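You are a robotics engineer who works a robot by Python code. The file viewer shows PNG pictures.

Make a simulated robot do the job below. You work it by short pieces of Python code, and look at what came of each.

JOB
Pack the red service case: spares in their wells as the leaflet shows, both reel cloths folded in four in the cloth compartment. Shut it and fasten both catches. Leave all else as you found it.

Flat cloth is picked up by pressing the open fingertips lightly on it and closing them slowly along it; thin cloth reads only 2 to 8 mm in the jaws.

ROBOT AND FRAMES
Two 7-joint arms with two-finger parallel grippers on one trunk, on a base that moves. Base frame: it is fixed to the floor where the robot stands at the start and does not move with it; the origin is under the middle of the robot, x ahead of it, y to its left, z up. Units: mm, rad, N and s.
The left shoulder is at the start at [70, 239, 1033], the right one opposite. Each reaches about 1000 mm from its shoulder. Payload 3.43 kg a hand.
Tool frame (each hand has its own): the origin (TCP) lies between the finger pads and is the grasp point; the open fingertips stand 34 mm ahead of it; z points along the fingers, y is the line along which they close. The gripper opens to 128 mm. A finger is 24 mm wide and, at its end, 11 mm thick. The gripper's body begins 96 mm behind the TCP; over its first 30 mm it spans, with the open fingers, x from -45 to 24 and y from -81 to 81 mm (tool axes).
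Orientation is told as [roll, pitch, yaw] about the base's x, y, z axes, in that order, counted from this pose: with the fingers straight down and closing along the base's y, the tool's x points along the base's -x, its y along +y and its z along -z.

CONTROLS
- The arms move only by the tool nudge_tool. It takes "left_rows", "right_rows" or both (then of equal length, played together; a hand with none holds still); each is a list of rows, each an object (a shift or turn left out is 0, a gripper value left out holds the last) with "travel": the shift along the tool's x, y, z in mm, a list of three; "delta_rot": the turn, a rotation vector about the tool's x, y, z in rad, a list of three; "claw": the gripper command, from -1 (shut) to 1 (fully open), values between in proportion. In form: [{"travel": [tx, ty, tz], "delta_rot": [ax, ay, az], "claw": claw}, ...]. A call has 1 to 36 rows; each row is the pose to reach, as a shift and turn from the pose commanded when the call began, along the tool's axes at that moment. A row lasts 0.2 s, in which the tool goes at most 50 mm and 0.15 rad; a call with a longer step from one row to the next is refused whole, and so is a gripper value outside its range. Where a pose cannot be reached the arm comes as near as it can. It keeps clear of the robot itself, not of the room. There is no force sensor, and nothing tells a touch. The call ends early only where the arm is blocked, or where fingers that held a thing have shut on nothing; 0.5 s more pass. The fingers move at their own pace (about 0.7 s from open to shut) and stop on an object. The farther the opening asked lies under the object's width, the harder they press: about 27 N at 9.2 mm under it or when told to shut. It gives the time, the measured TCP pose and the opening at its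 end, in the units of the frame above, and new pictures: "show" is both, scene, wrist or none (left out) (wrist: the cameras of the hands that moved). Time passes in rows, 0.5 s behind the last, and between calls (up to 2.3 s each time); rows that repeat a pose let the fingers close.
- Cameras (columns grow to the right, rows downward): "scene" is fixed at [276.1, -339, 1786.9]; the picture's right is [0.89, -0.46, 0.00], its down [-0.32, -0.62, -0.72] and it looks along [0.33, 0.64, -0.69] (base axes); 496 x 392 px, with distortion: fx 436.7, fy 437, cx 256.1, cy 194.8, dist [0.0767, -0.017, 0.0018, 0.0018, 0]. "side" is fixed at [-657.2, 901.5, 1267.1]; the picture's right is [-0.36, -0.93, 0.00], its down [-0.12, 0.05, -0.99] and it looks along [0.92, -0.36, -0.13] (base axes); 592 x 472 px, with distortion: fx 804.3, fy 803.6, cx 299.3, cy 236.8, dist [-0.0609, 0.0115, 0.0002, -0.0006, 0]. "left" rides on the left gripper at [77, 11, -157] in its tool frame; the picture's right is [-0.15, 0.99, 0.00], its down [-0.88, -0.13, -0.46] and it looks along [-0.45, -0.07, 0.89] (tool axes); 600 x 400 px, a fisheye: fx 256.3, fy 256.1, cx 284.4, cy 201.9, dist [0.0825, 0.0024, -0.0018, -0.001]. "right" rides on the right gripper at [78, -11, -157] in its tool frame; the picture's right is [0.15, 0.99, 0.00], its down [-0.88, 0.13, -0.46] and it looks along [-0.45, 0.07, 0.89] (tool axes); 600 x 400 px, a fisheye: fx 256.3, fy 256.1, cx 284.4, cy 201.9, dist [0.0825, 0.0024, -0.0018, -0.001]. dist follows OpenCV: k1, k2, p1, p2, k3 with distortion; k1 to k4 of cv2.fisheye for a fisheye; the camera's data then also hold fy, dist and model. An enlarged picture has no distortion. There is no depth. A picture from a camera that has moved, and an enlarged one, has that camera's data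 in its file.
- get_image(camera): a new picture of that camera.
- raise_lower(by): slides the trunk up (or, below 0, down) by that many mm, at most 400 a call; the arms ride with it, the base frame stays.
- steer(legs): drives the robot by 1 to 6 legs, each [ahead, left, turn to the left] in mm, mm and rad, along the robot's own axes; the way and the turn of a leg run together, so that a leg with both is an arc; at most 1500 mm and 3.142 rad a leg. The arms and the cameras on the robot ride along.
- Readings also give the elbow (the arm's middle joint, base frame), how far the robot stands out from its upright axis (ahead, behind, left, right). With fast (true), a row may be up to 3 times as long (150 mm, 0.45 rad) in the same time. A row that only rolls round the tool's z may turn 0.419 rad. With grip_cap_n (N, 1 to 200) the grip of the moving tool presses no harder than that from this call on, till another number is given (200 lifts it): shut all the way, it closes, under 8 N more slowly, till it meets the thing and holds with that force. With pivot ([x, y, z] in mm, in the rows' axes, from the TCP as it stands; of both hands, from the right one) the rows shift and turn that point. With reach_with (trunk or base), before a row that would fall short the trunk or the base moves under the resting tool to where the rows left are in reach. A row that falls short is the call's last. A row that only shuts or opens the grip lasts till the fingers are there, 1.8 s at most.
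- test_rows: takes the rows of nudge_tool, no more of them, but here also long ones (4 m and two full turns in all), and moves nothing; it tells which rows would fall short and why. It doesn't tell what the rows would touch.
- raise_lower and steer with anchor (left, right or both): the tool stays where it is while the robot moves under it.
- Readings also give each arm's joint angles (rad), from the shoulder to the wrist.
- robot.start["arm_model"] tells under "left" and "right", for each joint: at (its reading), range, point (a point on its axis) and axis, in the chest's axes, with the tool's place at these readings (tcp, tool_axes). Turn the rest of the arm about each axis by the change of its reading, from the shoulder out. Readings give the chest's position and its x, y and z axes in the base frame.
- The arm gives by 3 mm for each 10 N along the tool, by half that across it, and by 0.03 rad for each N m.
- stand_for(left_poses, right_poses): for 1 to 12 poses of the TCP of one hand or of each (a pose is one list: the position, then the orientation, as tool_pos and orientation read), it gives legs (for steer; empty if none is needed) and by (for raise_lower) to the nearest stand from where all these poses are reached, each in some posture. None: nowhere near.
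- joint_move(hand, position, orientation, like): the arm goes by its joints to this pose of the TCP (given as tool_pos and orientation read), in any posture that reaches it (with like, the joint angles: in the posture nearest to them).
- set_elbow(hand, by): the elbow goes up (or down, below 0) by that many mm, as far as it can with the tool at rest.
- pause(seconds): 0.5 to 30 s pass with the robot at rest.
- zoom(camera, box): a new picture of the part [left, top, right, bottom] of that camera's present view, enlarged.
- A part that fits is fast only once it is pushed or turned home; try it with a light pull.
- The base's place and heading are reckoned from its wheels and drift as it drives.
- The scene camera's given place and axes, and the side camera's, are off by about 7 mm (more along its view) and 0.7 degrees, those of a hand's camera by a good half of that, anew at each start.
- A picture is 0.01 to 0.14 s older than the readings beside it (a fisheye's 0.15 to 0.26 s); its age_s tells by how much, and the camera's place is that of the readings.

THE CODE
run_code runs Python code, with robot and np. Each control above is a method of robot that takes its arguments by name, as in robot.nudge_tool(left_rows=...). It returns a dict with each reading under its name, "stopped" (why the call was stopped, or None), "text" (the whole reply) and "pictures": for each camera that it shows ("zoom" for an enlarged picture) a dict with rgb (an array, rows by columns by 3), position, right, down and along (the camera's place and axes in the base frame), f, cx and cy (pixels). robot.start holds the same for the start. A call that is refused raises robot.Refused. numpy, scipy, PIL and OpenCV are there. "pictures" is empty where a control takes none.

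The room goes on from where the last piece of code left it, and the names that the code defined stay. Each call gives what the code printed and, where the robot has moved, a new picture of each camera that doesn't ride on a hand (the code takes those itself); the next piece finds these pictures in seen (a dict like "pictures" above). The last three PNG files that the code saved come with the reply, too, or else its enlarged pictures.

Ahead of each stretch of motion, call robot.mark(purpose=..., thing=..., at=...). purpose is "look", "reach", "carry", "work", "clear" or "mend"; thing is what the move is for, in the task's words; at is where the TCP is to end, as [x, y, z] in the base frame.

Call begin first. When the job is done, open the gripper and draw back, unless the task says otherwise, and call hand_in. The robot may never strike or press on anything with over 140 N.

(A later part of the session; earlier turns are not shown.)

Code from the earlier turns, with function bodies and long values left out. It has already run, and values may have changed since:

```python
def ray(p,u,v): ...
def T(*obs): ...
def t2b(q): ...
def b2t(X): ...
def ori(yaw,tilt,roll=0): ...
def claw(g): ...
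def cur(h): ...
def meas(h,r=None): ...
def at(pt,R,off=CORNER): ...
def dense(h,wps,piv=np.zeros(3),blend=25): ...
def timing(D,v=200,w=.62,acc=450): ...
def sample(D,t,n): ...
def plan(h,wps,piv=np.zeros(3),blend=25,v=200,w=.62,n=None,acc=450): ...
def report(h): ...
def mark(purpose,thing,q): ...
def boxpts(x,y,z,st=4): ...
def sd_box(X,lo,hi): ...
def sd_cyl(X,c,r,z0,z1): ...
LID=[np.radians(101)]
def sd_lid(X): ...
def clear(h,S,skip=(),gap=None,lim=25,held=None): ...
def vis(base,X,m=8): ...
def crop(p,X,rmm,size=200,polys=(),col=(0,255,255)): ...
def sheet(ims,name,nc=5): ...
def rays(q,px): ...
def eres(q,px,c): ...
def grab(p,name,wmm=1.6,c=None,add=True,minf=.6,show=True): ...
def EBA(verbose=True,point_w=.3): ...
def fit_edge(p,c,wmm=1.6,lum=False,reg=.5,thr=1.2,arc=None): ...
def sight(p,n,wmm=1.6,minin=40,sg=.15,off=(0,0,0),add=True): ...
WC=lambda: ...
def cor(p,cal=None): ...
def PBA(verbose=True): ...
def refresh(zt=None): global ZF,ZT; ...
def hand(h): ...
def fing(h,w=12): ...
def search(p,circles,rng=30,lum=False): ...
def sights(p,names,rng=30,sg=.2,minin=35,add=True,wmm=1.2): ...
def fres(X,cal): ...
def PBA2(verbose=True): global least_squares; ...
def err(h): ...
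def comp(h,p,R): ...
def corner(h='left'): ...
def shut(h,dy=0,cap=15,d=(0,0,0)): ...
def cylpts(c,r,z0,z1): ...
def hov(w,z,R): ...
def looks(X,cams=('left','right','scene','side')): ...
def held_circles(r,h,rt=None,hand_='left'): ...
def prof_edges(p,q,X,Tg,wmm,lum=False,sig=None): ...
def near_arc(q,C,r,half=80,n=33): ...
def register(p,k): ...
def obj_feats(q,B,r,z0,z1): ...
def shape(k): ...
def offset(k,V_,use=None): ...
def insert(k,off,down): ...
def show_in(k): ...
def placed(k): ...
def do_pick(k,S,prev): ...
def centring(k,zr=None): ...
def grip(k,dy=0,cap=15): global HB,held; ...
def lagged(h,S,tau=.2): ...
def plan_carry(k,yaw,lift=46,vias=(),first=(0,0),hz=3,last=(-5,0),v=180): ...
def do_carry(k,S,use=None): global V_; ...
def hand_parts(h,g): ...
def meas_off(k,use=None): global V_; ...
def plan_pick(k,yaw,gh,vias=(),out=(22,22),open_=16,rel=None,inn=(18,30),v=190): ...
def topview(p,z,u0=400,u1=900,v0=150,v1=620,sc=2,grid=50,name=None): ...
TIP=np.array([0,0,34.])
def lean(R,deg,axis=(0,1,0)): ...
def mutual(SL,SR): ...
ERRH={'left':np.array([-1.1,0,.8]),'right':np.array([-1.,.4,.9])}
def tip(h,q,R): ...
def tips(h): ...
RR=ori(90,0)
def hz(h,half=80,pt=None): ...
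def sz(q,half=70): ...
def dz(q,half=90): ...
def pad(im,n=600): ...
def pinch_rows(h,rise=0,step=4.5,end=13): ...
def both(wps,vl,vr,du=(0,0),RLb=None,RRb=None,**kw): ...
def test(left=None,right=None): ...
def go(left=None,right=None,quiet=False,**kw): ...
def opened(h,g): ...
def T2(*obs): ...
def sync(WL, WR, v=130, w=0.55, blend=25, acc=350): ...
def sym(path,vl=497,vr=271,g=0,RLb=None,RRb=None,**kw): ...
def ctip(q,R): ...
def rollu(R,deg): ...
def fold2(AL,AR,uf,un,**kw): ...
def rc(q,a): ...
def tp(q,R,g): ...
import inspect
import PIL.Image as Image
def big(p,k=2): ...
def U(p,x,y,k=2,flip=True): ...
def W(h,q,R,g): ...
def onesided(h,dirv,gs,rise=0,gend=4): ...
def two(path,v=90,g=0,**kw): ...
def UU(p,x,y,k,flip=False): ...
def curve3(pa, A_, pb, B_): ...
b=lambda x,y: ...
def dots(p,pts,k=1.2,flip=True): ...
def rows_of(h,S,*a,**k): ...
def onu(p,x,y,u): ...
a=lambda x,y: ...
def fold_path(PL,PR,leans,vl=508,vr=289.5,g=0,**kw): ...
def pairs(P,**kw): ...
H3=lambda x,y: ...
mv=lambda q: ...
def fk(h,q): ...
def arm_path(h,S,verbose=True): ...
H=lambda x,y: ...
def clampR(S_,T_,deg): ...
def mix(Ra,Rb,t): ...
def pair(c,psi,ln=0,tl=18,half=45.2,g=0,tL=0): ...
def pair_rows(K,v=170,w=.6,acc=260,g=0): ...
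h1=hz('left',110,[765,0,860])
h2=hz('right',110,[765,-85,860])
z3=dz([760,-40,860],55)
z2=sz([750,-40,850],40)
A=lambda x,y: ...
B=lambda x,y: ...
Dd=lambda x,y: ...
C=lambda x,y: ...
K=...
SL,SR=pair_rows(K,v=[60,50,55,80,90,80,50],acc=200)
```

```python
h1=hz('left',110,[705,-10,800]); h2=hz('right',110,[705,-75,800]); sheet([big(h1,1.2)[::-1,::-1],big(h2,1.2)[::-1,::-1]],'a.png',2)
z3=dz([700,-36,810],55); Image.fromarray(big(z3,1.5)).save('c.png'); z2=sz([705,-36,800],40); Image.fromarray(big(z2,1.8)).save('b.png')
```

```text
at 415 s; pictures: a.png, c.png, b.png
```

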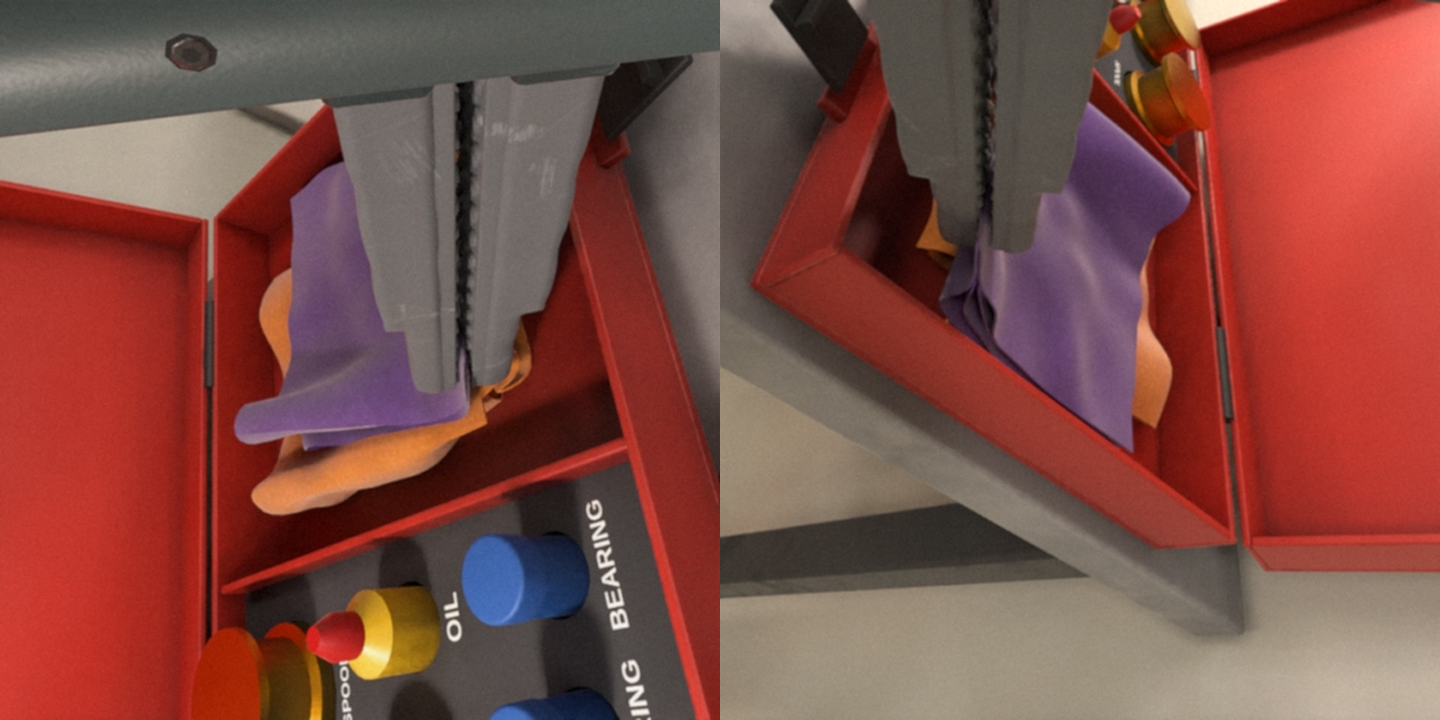

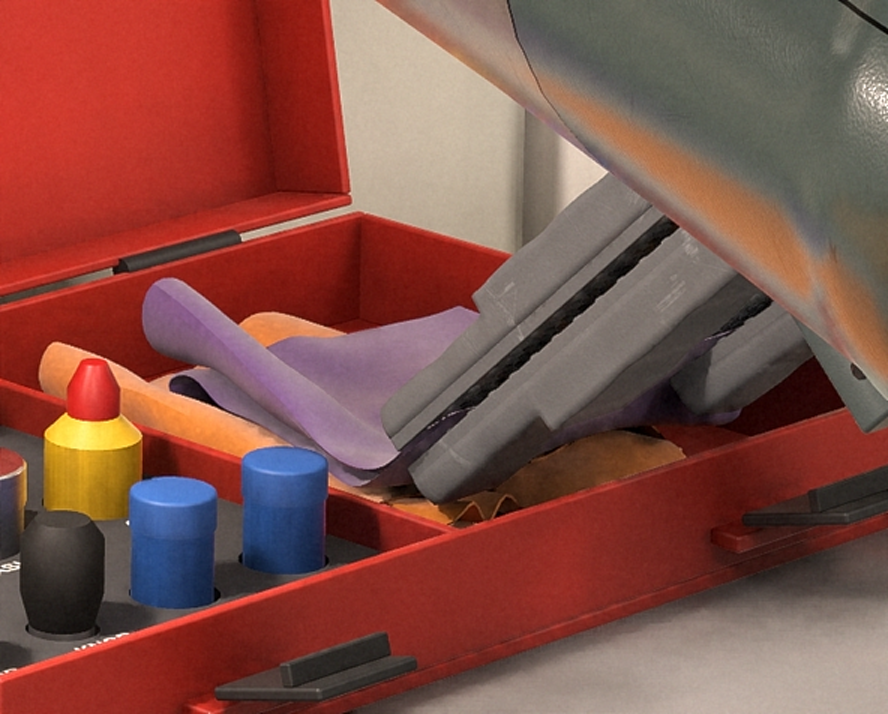

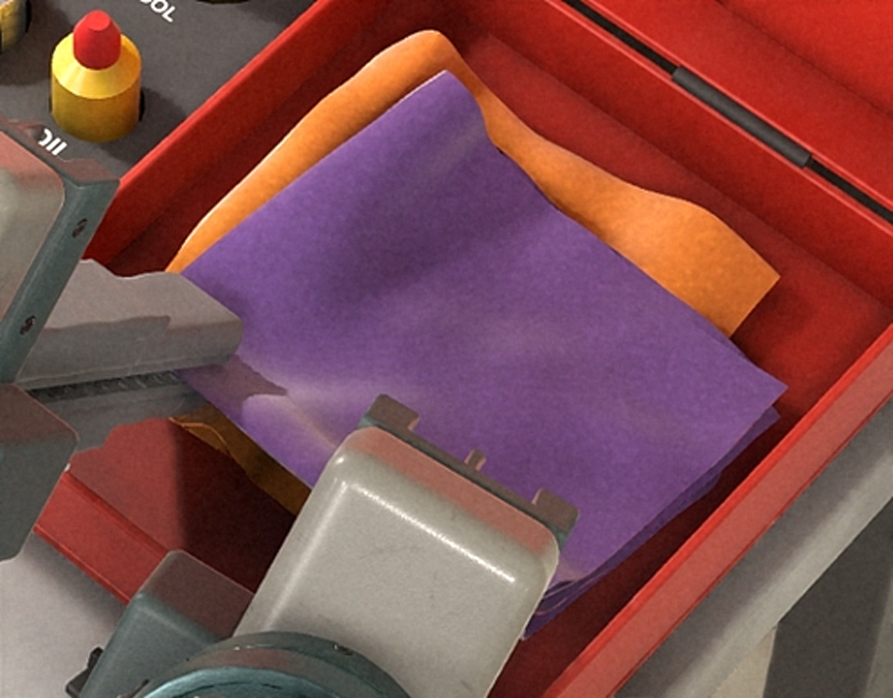

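```python
l1=dz([845,175,995],16); l2=dz([845,-100,995],16); l3=sz([845,-100,995],13); k1=dz([597,133,797],17); k2=dz([597,-55,797],17); k3=sz([597,133,797],11)
sheet([big(l1,1.2),big(l2,1.2)],'a.png',2); sheet([big(k1,1.2),big(k2,1.2)],'b.png',2); sheet([big(l3,1.4),big(k3,1.4)],'c.png',2)
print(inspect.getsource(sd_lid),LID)
```

```text
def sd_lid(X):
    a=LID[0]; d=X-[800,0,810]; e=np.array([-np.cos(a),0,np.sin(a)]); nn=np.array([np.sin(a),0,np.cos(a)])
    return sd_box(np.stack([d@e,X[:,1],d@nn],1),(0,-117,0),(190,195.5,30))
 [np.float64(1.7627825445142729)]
at 415 s; pictures: a.png, b.png, c.png
```

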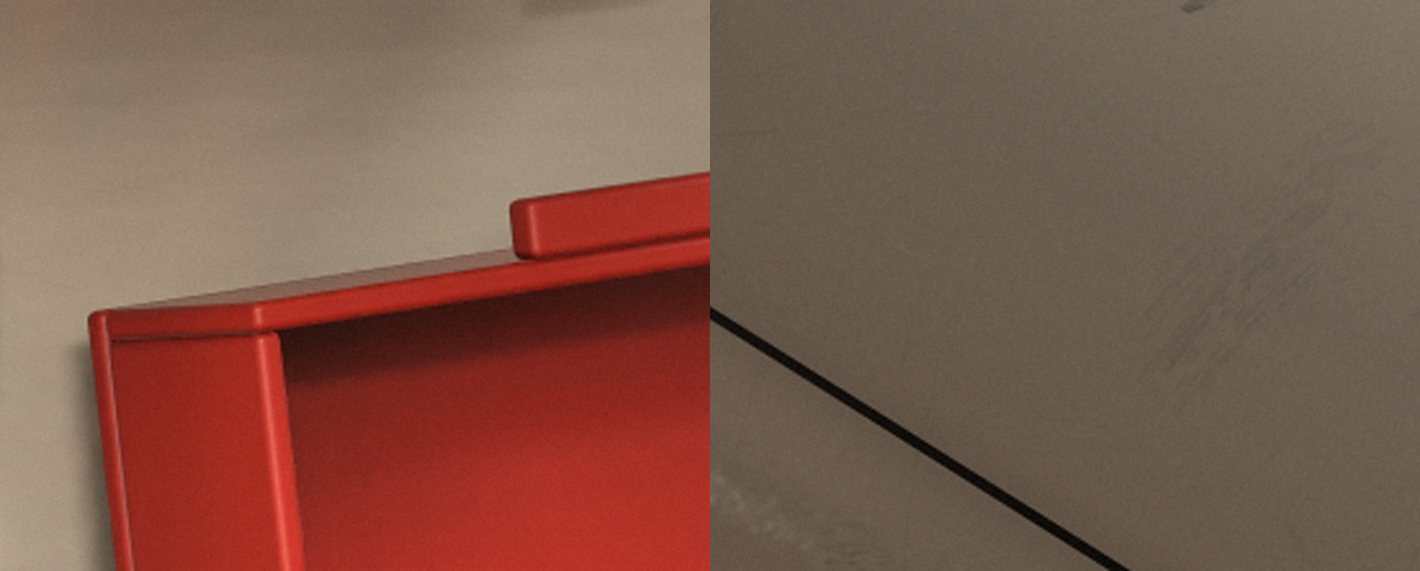

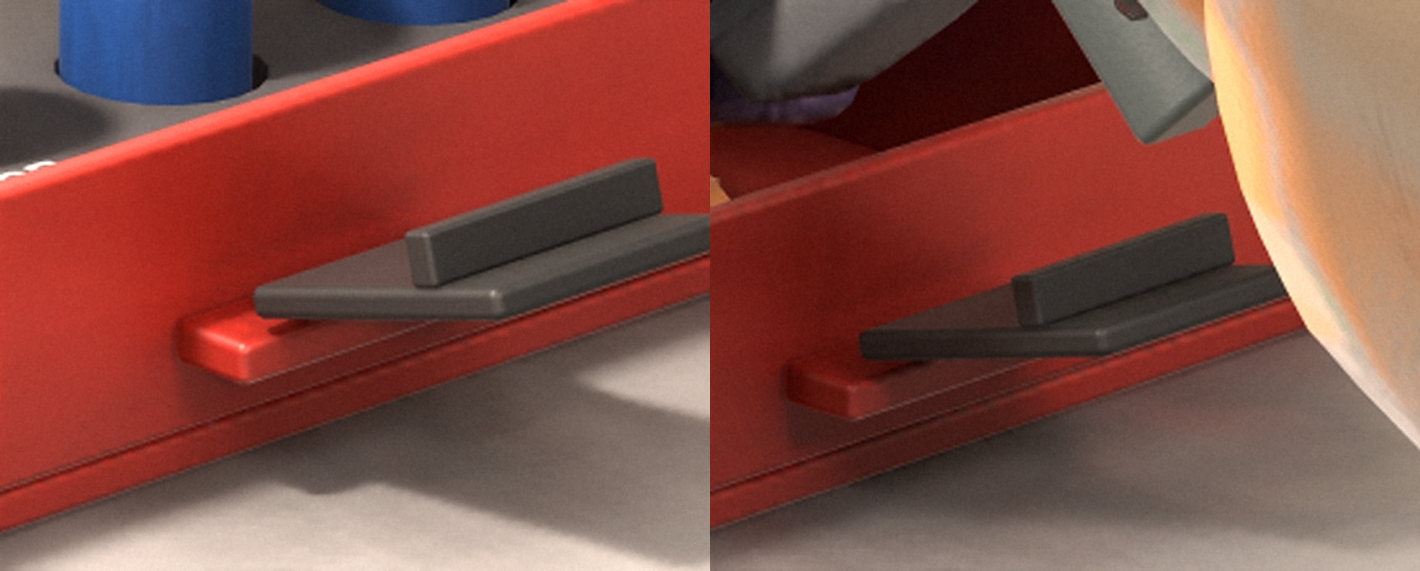

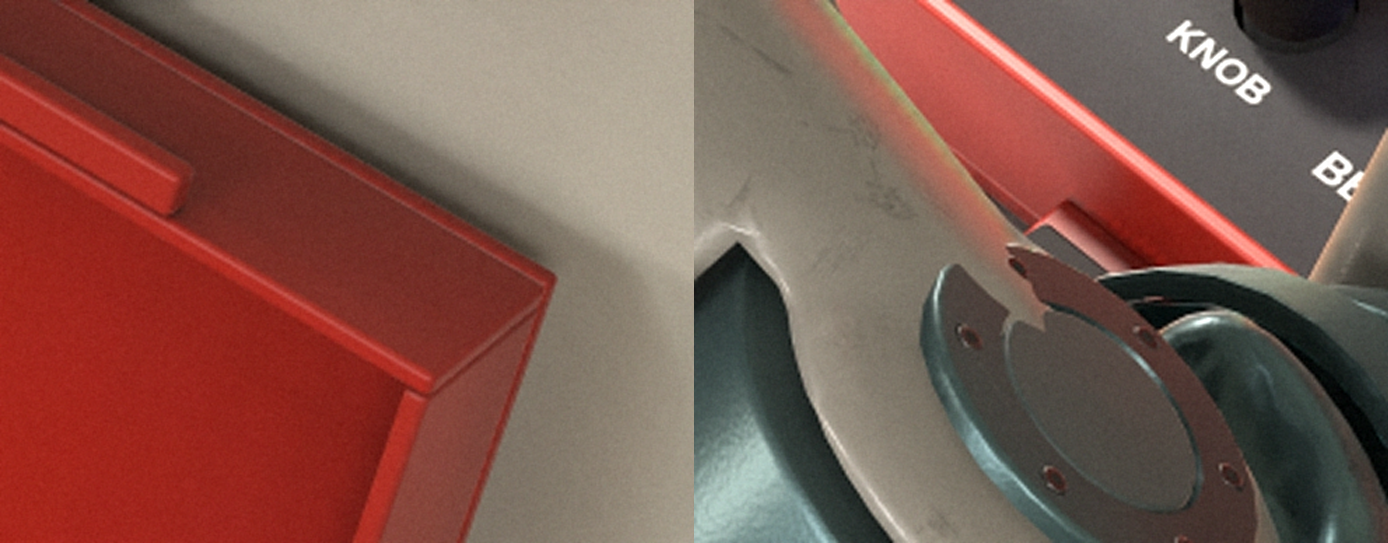

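```python
def onv(p,x,y,v):
    o,d=ray(cor(p),x,y); a=b2t(o); b=b2t(o+d); d=b-a; return np.round(a+d*(v-a[1])/d[1],1)
L1=lambda x,y:U(l1,x,y,1.2,False); L3=lambda x,y:U(l3,x,y,1.4,False); K1=lambda x,y:U(k1,x,y,1.2,False)
print('left rim corner',onv(*L1(262,305),195.5),'top panel',onv(*L1(90,314),195.5))
print('right rim corner',onv(*L3(435,385),-117),'top panel',onv(*L3(556,277),-117))
for v in (164,166,168): print(v,'lip left end',[onv(*L1(*p),v)[[0,2]].tolist() for p in[(532,200),(536,259),(510,203),(515,253)]])
for v in (-84,-86,-88): print(v,'lip right end',[onv(*L3(*p),v)[[0,2]].tolist() for p in[(178,178),(172,216),(190,165)]])
for v in (147,149,151): print(v,'catch',[onv(*K1(*p),v)[[0,2]].tolist() for p in[(255,291),(257,315),(497,292),(501,318),(408,233),(425,233),(414,285),(432,287)]],'bracket',[onv(*K1(*p),v+3)[[0,2]].tolist() for p in[(180,320),(243,347),(247,381)]])
hh=dz([800,190,812],14); h5=sz([800,-112,812],11); sheet([big(hh,1.2)[:540,:690],big(h5,1.4)[:540,:690]],'a.png',2)
r1=hz('right',30,[600,-65,797]); Image.fromarray(big(r1,1.4)[::-1,::-1]).save('b.png')
```

```text
left rim corner [835.  195.5 998.9] top panel [862.5 195.5 994.1]
right rim corner [ 830.7 -117.  1004.4] top panel [ 855.8 -117.  1001.8]
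164 lip left end [[832.3, 1005.9], [831.7, 1000.1], [835.7, 1005.1], [835.0, 1000.3]]
166 lip left end [[829.8, 1006.5], [829.2, 1000.7], [833.3, 1005.7], [832.5, 1000.8]]
168 lip left end [[827.3, 1007.0], [826.7, 1001.3], [830.8, 1006.3], [830.0, 1001.4]]
-84 lip right end [[826.8, 1016.6], [827.3, 1010.1], [829.0, 1017.0]]
-86 lip right end [[822.6, 1021.4], [823.1, 1014.9], [824.8, 1021.7]]
-88 lip right end [[818.4, 1026.1], [818.9, 1019.6], [820.6, 1026.4]]
147 catch [[597.6, 800.9], [597.3, 798.7], [568.2, 808.8], [567.7, 806.5], [579.0, 811.2], [577.0, 811.8], [578.2, 806.7], [576.0, 807.1]] bracket [[603.9, 797.1], [596.1, 796.8], [595.5, 793.8]]
149 catch [[595.7, 801.9], [595.4, 799.7], [566.4, 809.7], [565.8, 807.5], [577.1, 812.2], [575.1, 812.8], [576.3, 807.7], [574.1, 808.1]] bracket [[602.0, 798.2], [594.2, 797.8], [593.6, 794.8]]
151 catch [[593.7, 802.9], [593.5, 800.7], [564.5, 810.7], [564.0, 808.5], [575.2, 813.2], [573.2, 813.7], [574.4, 808.7], [572.3, 809.1]] bracket [[600.0, 799.2], [592.2, 798.8], [591.7, 795.9]]
at 415 s; pictures: a.png, b.png
```

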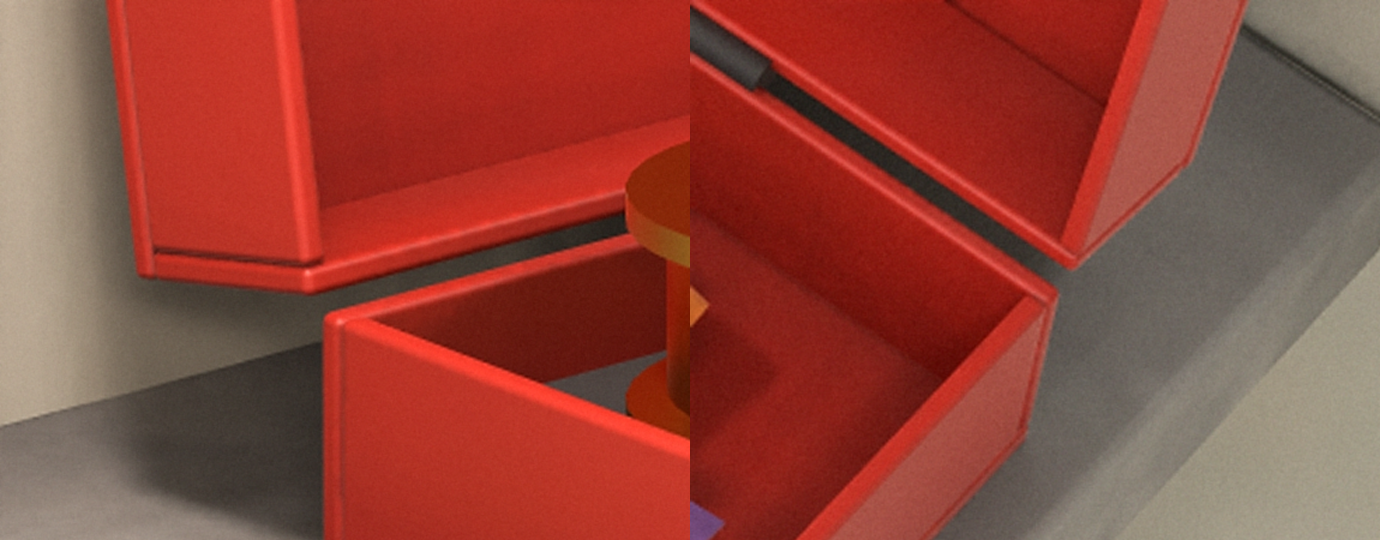

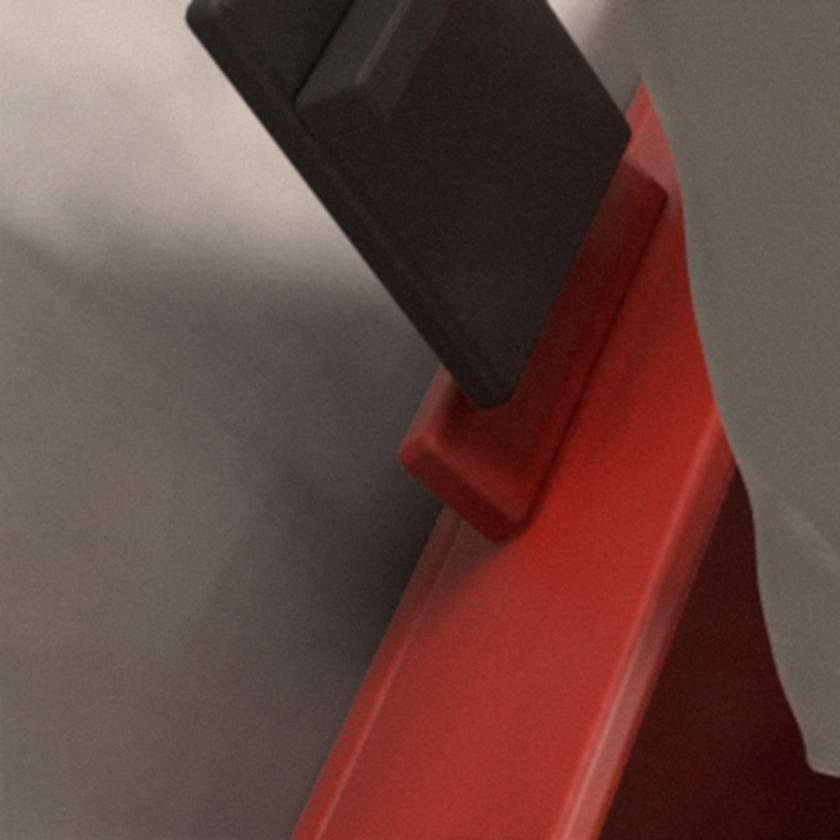

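```python
ERRH['left']=np.array([2.2,1.2,-2.]); ERRH['right']=np.array([.5,-.5,.3])
pL,RLc,_=cur('left'); pR,RRc,_=cur('right')
rel_L=[(pL+[0,0,3],RLc,14.)]; rel_R=[(pR+[0,0,3],RRc,14.)]
tl_,tr_=tips('left')[0],tips('right')[0]
RH=lean(RR,38); RC=lean(ori(-90,8),60)
WL=[W('left',tl_+[0,0,4]-34*RLc[:,2],RLc,14),W('left',[560,50,860],lean(ori(-90,4),54),30),W('left',[535,135,835],RC,44)]
WR=[W('right',tr_+[0,0,4]-34*RRc[:,2],RRc,14),W('right',[650,-70,900],lean(ori(90,12),46),14),W('right',[770,-15,1020],lean(ori(90,2),40),15),W('right',[824,0,1016],RH,15)]
SR=plan('right',WR,piv=TIP,v=170,blend=[12,40,25],acc=300); SL=plan('left',WL,piv=TIP,v=170,blend=[12,40],acc=300,n=len(SR))
clear('left',rel_L+SL,lim=30); clear('right',rel_R+SR,lim=30); mutual(SL,SR); arm_path('left',SL); arm_path('right',SR); test(rel_L+SL,rel_R+SR)
```

```text
14 rows; near: [(8.0, 'finger', 'wF', 0), (23.7, 'finger', 'table', 0)]
14 rows; near: [(6.0, 'finger', 'wF', 0), (21.5, 'finger', 'wR', 0), (22.8, 'finger', 'table', 0), (23.7, 'finger', 'lid', 13), (29.5, 'body', 'shelf', 13)]
hands apart (29.0, 'body', 'body', 4)
left arm nearest (122, 'shelf', 12) end q [1.86, 0.05, -2.01, 2.35, 0.62, -1.72, 0.79] elbow [ 463.  417. 1137.] lowest elbow 1105
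right arm nearest (65, 'leaflet', 12) end q [1.92, 0.49, -1.63, 1.32, 1.35, -1.31, -0.71] elbow [ 414. -225. 1159.] lowest elbow 1025
every row is in reach
at 415 s; pictures: scene, side
```

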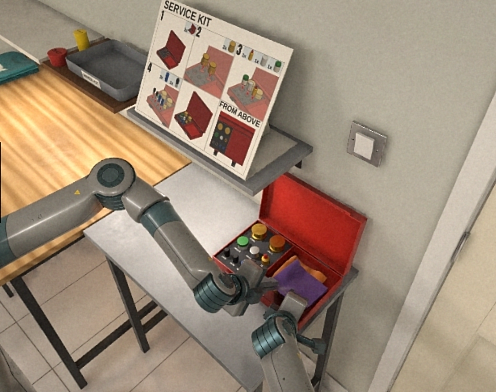

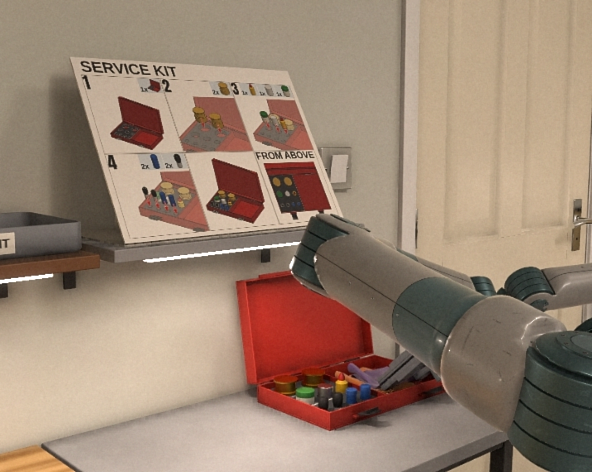

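```python
mark('clear','purple reel cloth',pR); go(rel_L,rel_R,quiet=True)
mark('reach','lid of the service case',SR[-1][0]); r=go(SL,SR)
```

```text
left tcp [505.8 139.5 851.9] err [ 2.2  1.  -1.9] rot err mrad [ 4.3 -3.1  4.4] gap 43.9 elbow [ 462.6  416.5 1136. ] q [1.861, 0.037, -2.014, 2.347, 0.63, -1.731, 0.789]
right tcp [ 802.    -0.8 1043. ] err [-0.5 -1.3  0.5] rot err mrad [-2.   0.2 -0.5] gap 14.0 elbow [ 410.6 -225.8 1162. ] q [1.929, 0.501, -1.625, 1.342, 1.346, -1.314, -0.7]
at 419 s; pictures: scene, side
```

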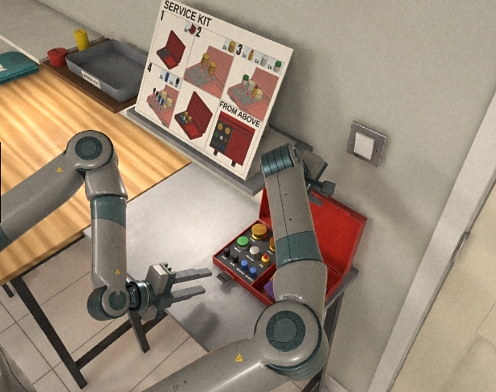

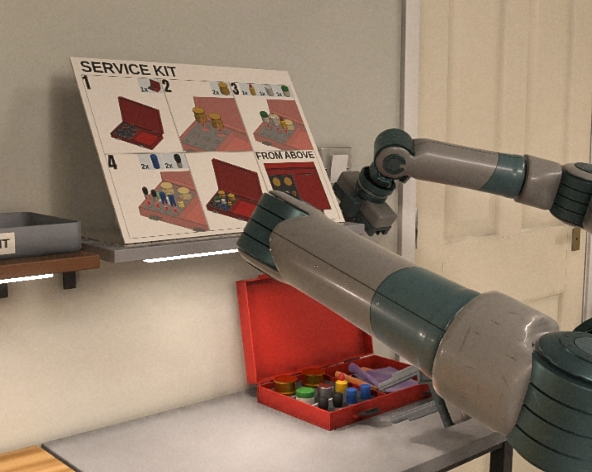

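```python
z2=sz([705,20,800],56); Image.fromarray(big(z2,1.8)).save('b.png')
h2=hz('right',70,[705,-36,800]); h1=hz('left',70,[690,-30,810]); sheet([big(h1,1.2)[::-1,::-1],big(h2,1.2)[::-1,::-1]],'a.png',2)
z3=dz([700,20,815],80); Image.fromarray(big(z3,1.6)).save('c.png')
```

```text
at 419 s; pictures: b.png, a.png, c.png
```

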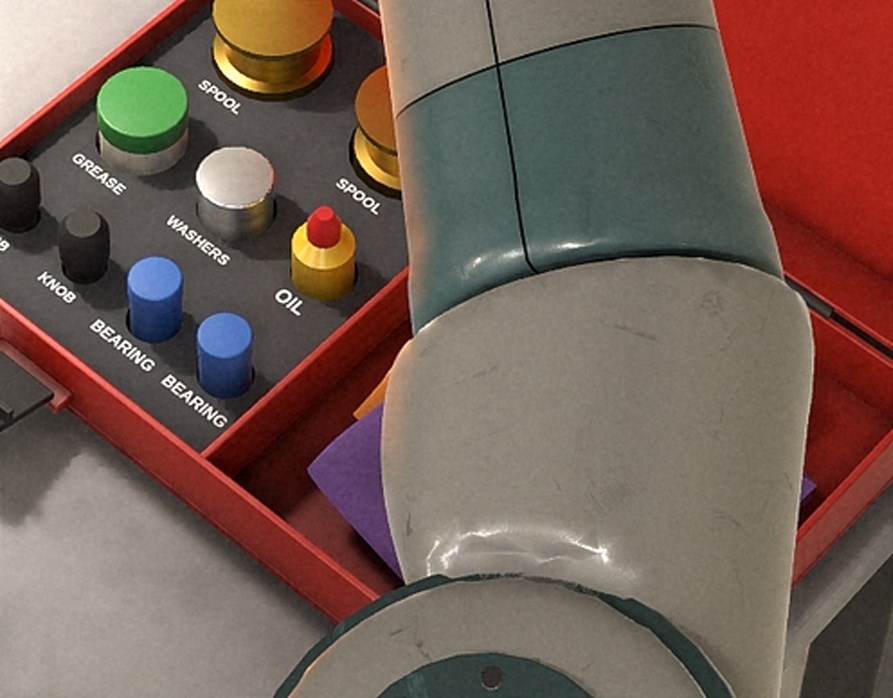

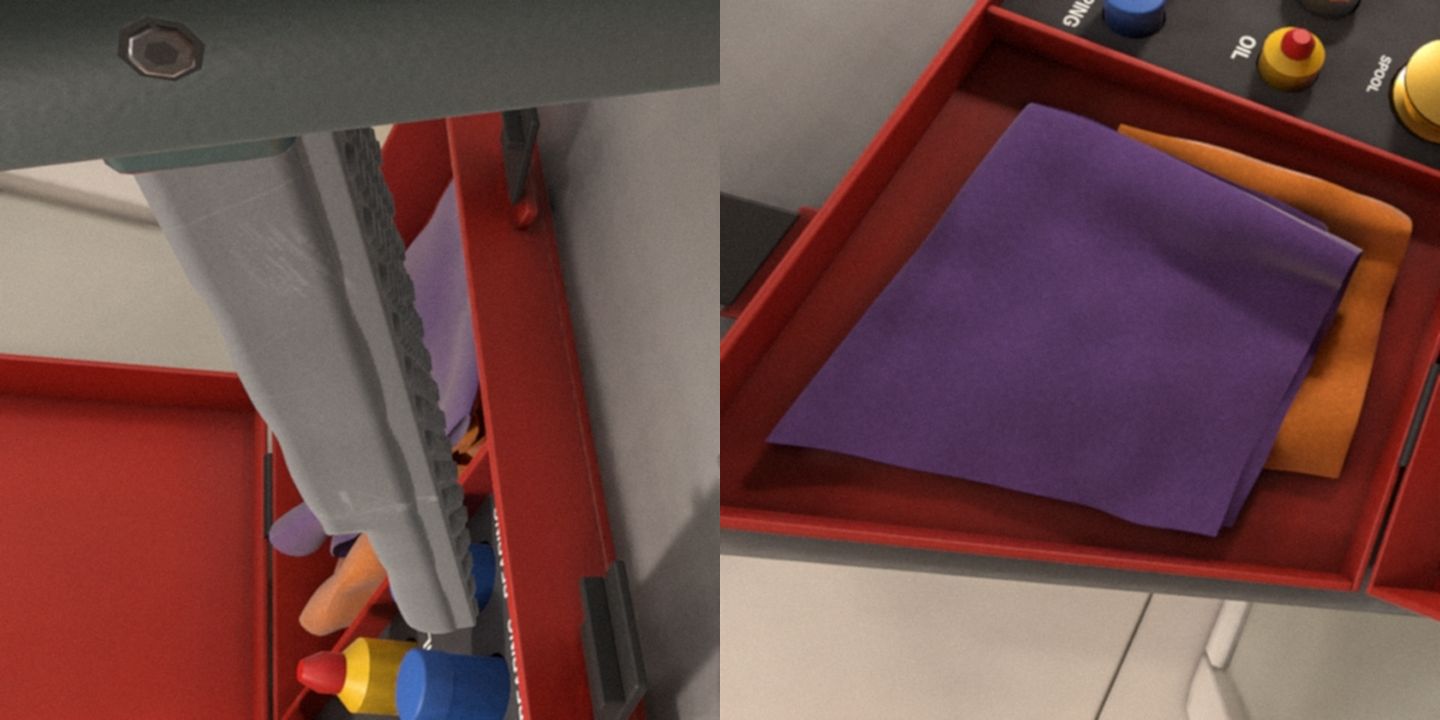

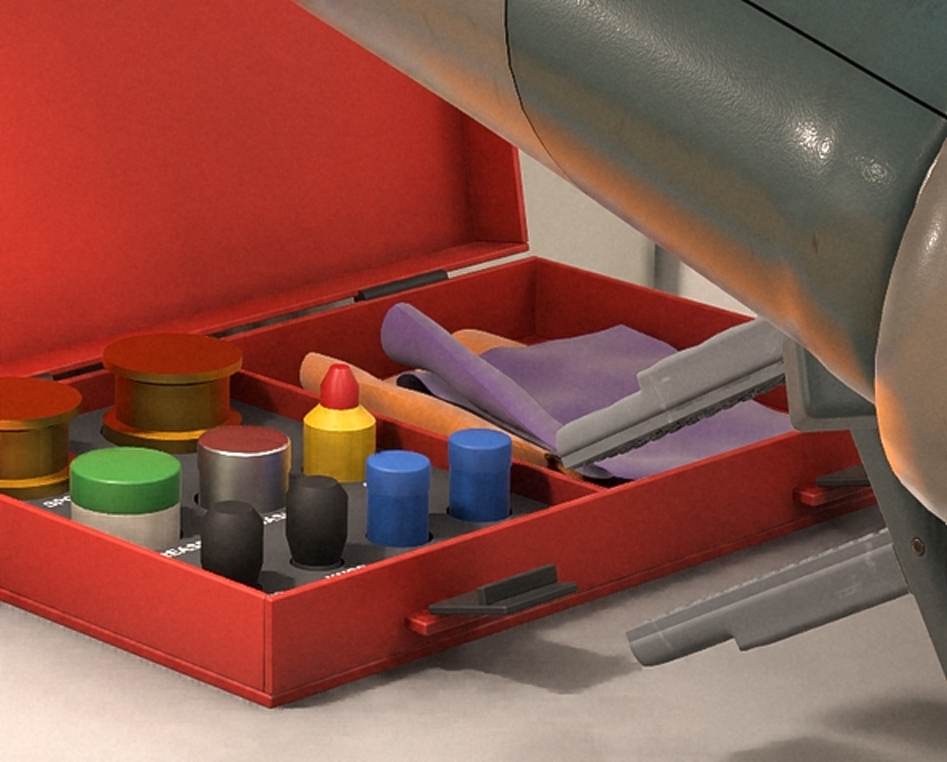

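```python
print('purple tip',T2(U(z3,392,308,1.6,False),U(h1,272,535,1.2,True)))
g1=hz('right',40,[840,-98,1000]); g2=sz([845,-100,995],13); g3=hz('right',30,[836,0,1003])
sheet([big(g1,1.2)[::-1,::-1],big(g3,1.2)[::-1,::-1]],'a.png',2); Image.fromarray(big(g2,1.8)).save('b.png')
k3=sz([597,125,797],11); k4=hz('left',40,[595,125,800]); M=np.zeros((720,1610,3),np.uint8); M[:698,:893]=big(k3,1.8); M[:,890:]=big(k4,1.2)[::-1,::-1]; Image.fromarray(M).save('c.png')
```

```text
purple tip (array([756.8,   0.8, 825.3]), [1.3, 1.3])
at 419 s; pictures: a.png, b.png, c.png
```

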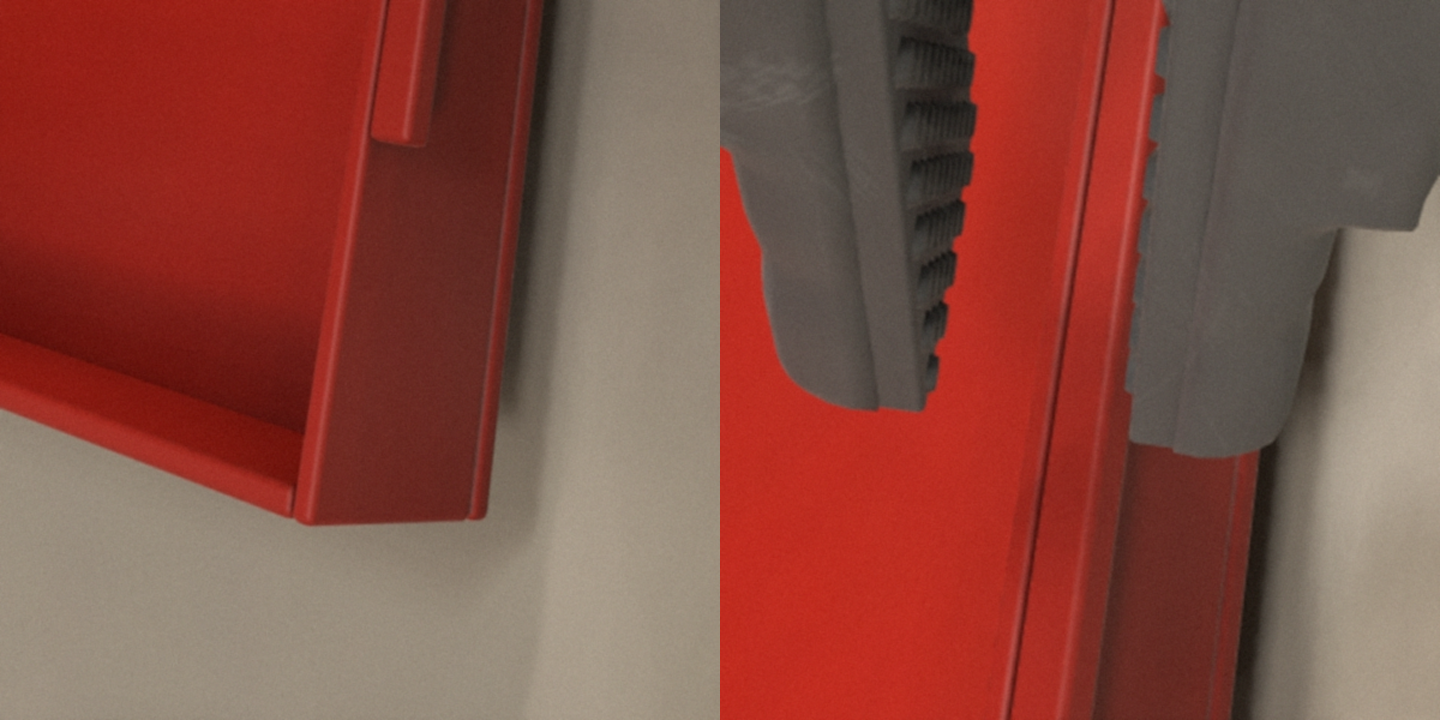

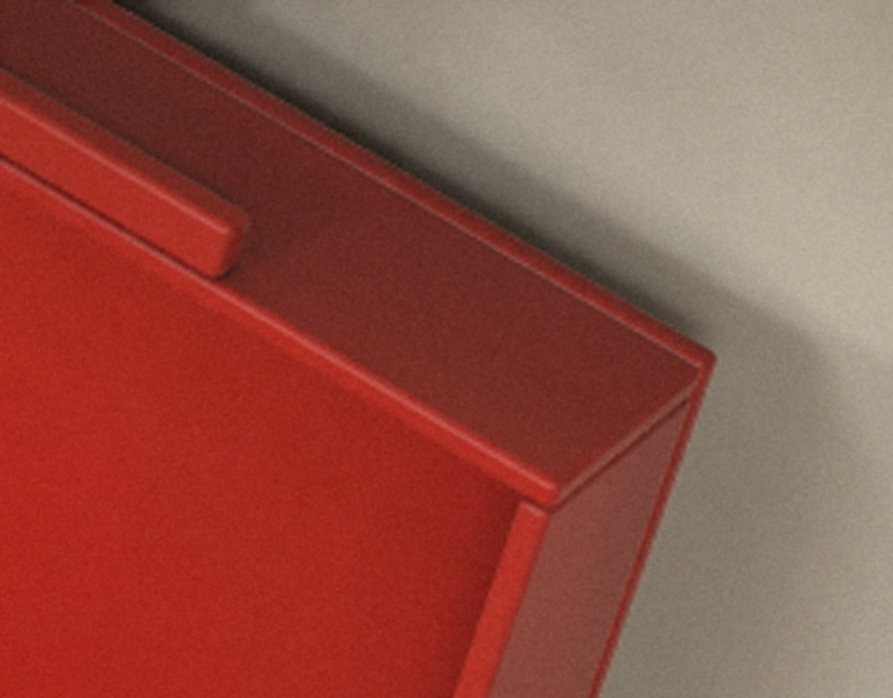

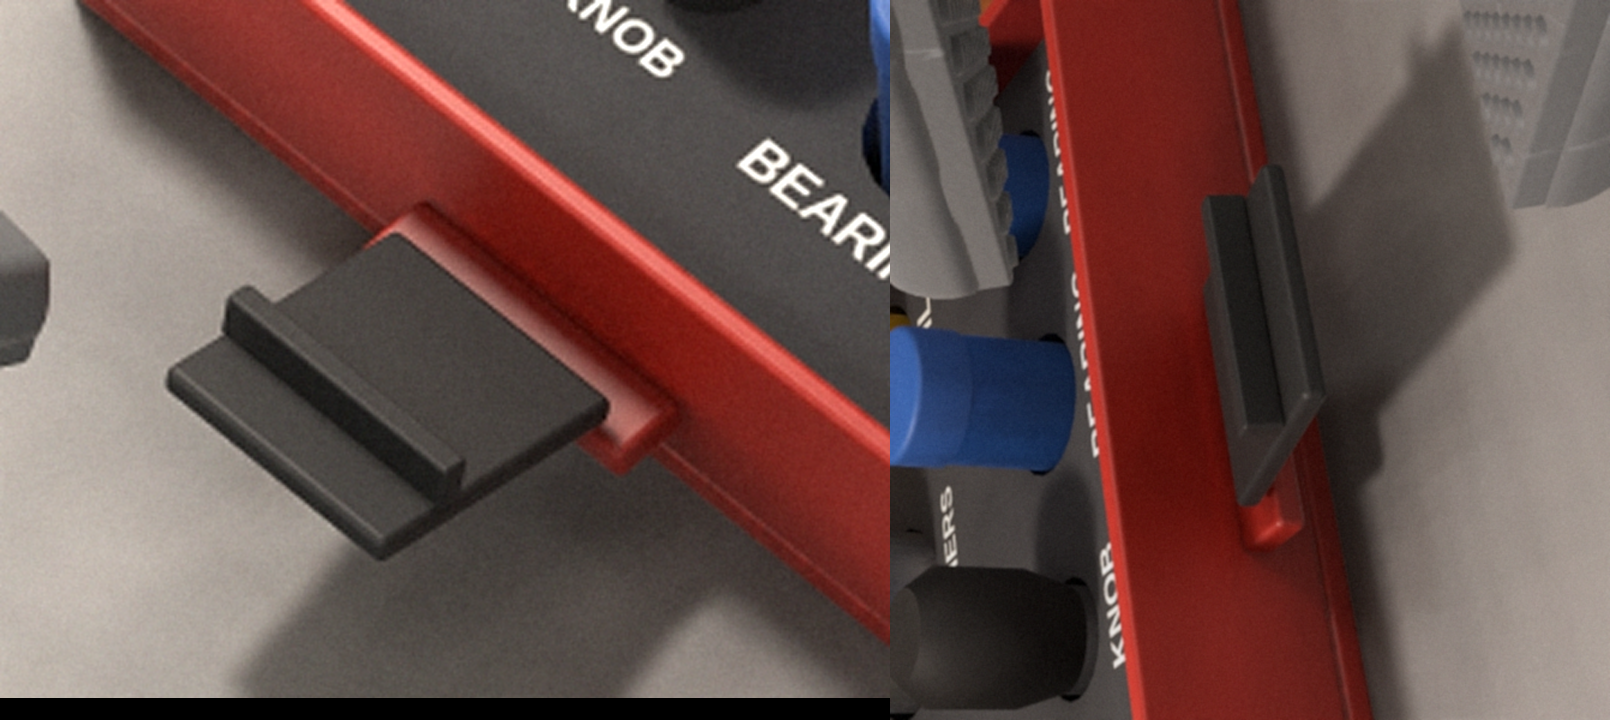

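```python
G=lambda x,y:U(g1,x,y,1.2,True); S_=lambda x,y:U(g2,x,y,1.8,False)
print('rim corner',T2(G(310,525),S_(557,492))); print('panel corner',T2(G(486,519),S_(717,357)))
print('lip top front',T2(G(408,141),S_(231,230))); print('lip top rear',T2(G(428,145),S_(247,215))); print('lip base front',T2(G(373,137),S_(219,276)))
K3=lambda x,y:U(k3,x,y,1.8,False); K4=lambda x,y:U(k4,x-890,y,1.2,True); K1=lambda x,y:U(k1,x,y,1.2,False)
print('catch tip left top',T2(K3(168,373),K4(1311,391),K1(497,292))); print('catch tip right top',T2(K3(383,540),K4(1267,166)))
print('catch root left top',T2(K3(396,232),K4(1239,501),K1(255,291))); print('ridge left top outer',T2(K3(231,297),K4(1246,424),K1(425,233)))
print('bracket left outer top',T2(K4(1283,521),K1(243,347)))
print('hinge barrel',T2(U(h2,1434-720,365,1.2,True),U(z3,358,294,1.6,False)),T2(U(h2,1406-720,465,1.2,True),U(z3,446,275,1.6,False)))
print('case back right top',T2(U(h2,1364-720,590,1.2,True),U(z3,534,256,1.6,False)))
print('divider front',T2(U(h2,990-720,8,1.2,True),U(z2,203,456,1.8,False)))
```

```text
rim corner (array([ 836.1, -115. , 1000. ]), [1.1, 1.1])
panel corner (array([ 862. , -115. ,  996.4]), [0.9, 0.9])
lip top front (array([ 836.9,  -79.9, 1006.6]), [0.9, 0.9])
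lip top rear (array([ 839.3,  -80. , 1006.8]), [1.0, 1.0])
lip base front (array([ 836.1,  -80.1, 1001.4]), [0.8, 0.8])
catch tip left top (array([574.6, 140.7, 805.5]), [0.6, 0.8, 0.4])
catch tip right top (array([575.5, 112. , 805.2]), [0.5, 0.5])
catch root left top (array([604.4, 140.6, 797.9]), [0.6, 1.1, 0.6])
ridge left top outer (array([583.3, 140.8, 808.7]), [0.6, 1.0, 0.4])
bracket left outer top (array([601.4, 144.9, 794.6]), [0.5, 0.5])
hinge barrel (array([803., -31., 812.]), [1.2, 1.2]) (array([803.7, -71.8, 811.4]), [0.8, 0.8])
case back right top (array([ 804. , -116.3,  809.7]), [0.8, 0.8])
divider front (array([615.6,  51. , 807.1]), [0.9, 0.9])
at 419 s; pictures: none, as the robot has not moved
```

```python
HG=np.array([803,811.5]); ERRH['right']=np.array([0,-.9,.4])
def lidpose(phi,lam,rf,nf,g,v=0):
    p,l=np.radians(phi),np.radians(lam); e=np.array([-np.cos(p),np.sin(p)]); n=np.array([np.sin(p),np.cos(p)]); y=np.array([np.cos(l),np.sin(l)])
    c=HG+rf*e+nf*n+y*g/2
    return W('right',[c[0],v,c[1]],lean(RR,lam),g)
def hook(phi,lam,g=14.5):
    mu=np.radians(lam+phi-90); nr=3.5+4.4*np.tan(mu)+2.4
    return lidpose(phi,lam,192.7-g*np.sin(mu),nr-g*np.cos(mu),g)
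S1=plan('right',[hook(99.8,38)],piv=TIP,v=50,acc=150)
ts=np.linspace(0,1,9)[1:]; ts=ts*ts*(3-2*ts)
S2=[hook(99.8-29.8*t,38+14*t) for t in ts]
S=S1+S2; print([np.round(s[0]+s[1]@TIP,0).tolist() for s in S]); clear('right',S,skip=['lid'],lim=40); arm_path('right',S); test(None,S)
mark('work','lid of the service case',S[-1][0]); r=go(None,S)
```

```text
[[825.0, 1.0, 1014.0], [829.0, 1.0, 1009.0], [835.0, 1.0, 1002.0], [839.0, 1.0, 996.0], [841.0, 1.0, 995.0], [836.0, 1.0, 996.0], [825.0, 1.0, 997.0], [809.0, 1.0, 999.0], [790.0, 1.0, 999.0], [772.0, 1.0, 997.0], [756.0, 1.0, 994.0], [745.0, 1.0, 991.0], [741.0, 1.0, 989.0]]
13 rows; near: [(24.9, 'finger', 'wall', 4), (29.1, 'body', 'shelf', 3), (39.7, 'wrist', 'shelf', 8)]
right arm nearest (64, 'leaflet', 2) end q [1.91, 0.69, -1.68, 1.9, 0.99, -1.29, -0.26] elbow [ 375. -300. 1139.] lowest elbow 1139
every row is in reach
right tcp [ 714.     0.2 1010.3] err [ 0.1 -0.7 -0.1] rot err mrad [-0.  -1.4 -3.5] gap 14.0 elbow [ 371.9 -299.8 1143. ] q [1.92, 0.7, -1.684, 1.918, 0.984, -1.293, -0.244]
at 422 s; pictures: scene, side
```

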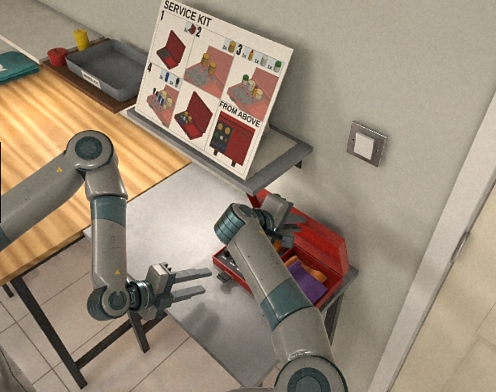

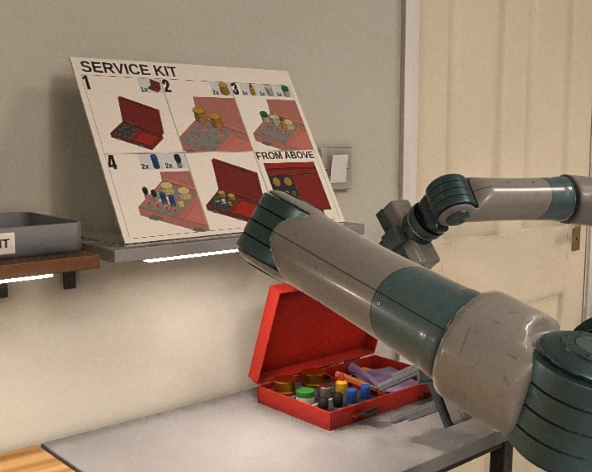

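```python
g3=hz('right',45); z3=dz([740,100,930],90); Image.fromarray(big(g3,1.3)[::-1,::-1]).save('a.png'); Image.fromarray(big(z3,1.4)).save('b.png')
```

```text
at 422 s; pictures: a.png, b.png
```

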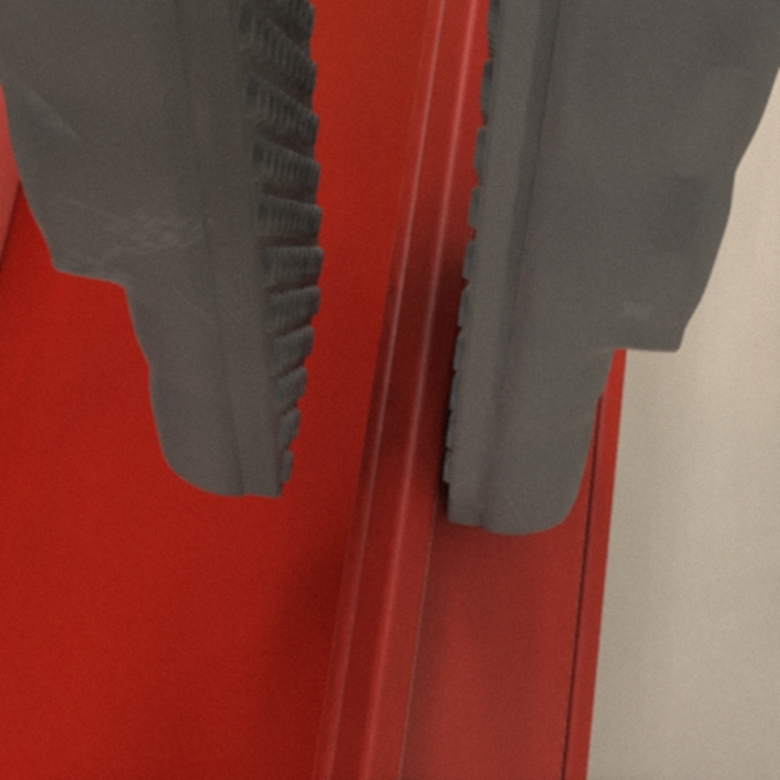

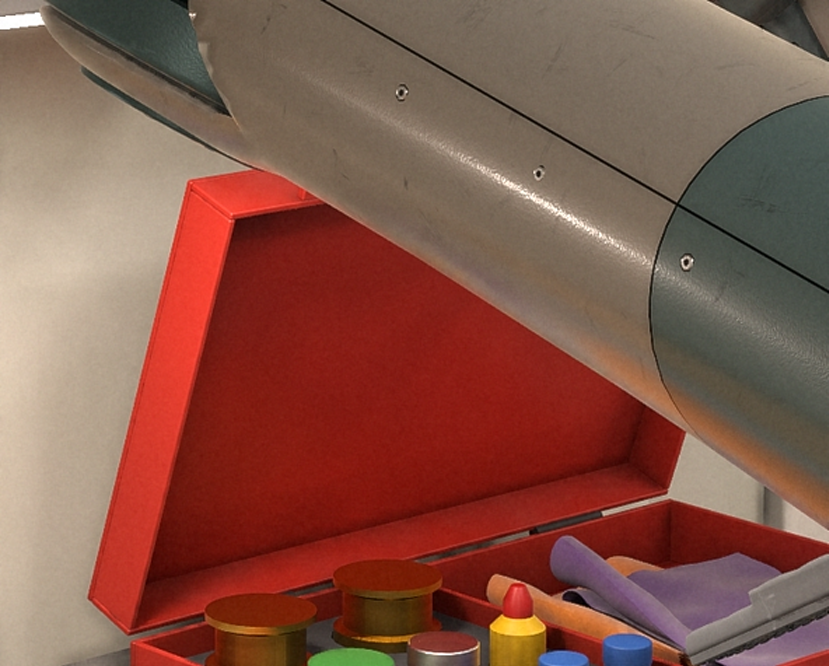

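```python
def cage(phi,lam,eng=17,back=0):
    mu=np.radians(lam+phi-90); y=np.array([np.sin(mu),np.cos(mu)]); f=np.array([-np.cos(mu),np.sin(mu)])
    A_,B_,C_=np.array([188,0]),np.array([197,.5]),np.array([191,28])
    yf=min(y@A_,y@B_)-1.5; d=max(f@C_+9,f@B_+eng)-back; P=d*f+yf*y
    g=max(y@C_+3.5-yf,(32-P[1])/np.cos(mu) if mu<0 else 0)
    return lidpose(phi,lam,P[0],P[1],g),P,g
S=[cage(70.7,52,back=17)[0]]*2+[cage(70.7,52,back=b)[0] for b in(10,3)]
phis=[69.5,66.5,62,56.5,50.5,44.5,38.5,32.5,26.5,21,16,12,8.7,6.2,4.3,2.8,1.6,.7,0,-.6]
for p in phis:
    lam=np.interp(p,[30,70],[56,52]); eng=np.interp(p,[0,1,3,6.5,30],[4,5,9,16,17]); row,P,g=cage(p,lam,eng); S.append(row)
    if p<10: print(p,np.round(P,1),round(g,1),np.round(row[0]+row[1]@TIP+ERRH['right']-np.array([np.cos(np.radians(lam)),0,np.sin(np.radians(lam))])*g/2,1))
# keep the opening steady near the end
gmax=max(s[2] for s in S); S2=[]
for i,(p,R,g) in enumerate(S):
    g2=max(s[2] for s in S[:i+1]); ydir=R[:,1]*np.sign(R[2,1]); S2.append((p+ydir*(g2-g)/2,R,g2))
S=S2; print([round(s[2]) for s in S])
clear('right',S,skip=['lid'],lim=25); mutual([cur('left')],S); arm_path('right',S); test(None,S)
```

```text
8.7 [183.1  -7.7] 43.9 [620.8   0.  831.5]
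6.2 [184.1  -8. ] 45.2 [619.1   0.  823.4]
4.3 [187.7  -6.6] 44.4 [615.4   0.  819. ]
2.8 [190.4  -5.2] 43.5 [612.6   0.  815.6]
1.6 [192.6  -4.1] 42.7 [610.4   0.  812.8]
0.7 [193.9  -3.3] 42.3 [609.1   0.  810.5]
0 [194.5  -3. ] 42.2 [608.5   0.  808.5]
-0.6 [194.6  -3. ] 42.5 [608.5   0.  806.5]
[30, 30, 30, 30, 30, 31, 32, 32, 33, 33, 33, 34, 35, 38, 40, 42, 44, 45, 45, 45, 45, 45, 45, 45]
24 rows; near: [(1.9, 'finger', 'wF', 18), (19.8, 'finger', 'table', 23)]
hands apart (51.5, 'body', 'wrist', 17)
right arm nearest (88, 'shelf', 3) end q [1.65, 0.78, -1.84, 2.37, 0.47, -1.48, 0.17] elbow [ 370. -329. 1043.] lowest elbow 1043
every row is in reach
at 422 s; pictures: scene, side
```

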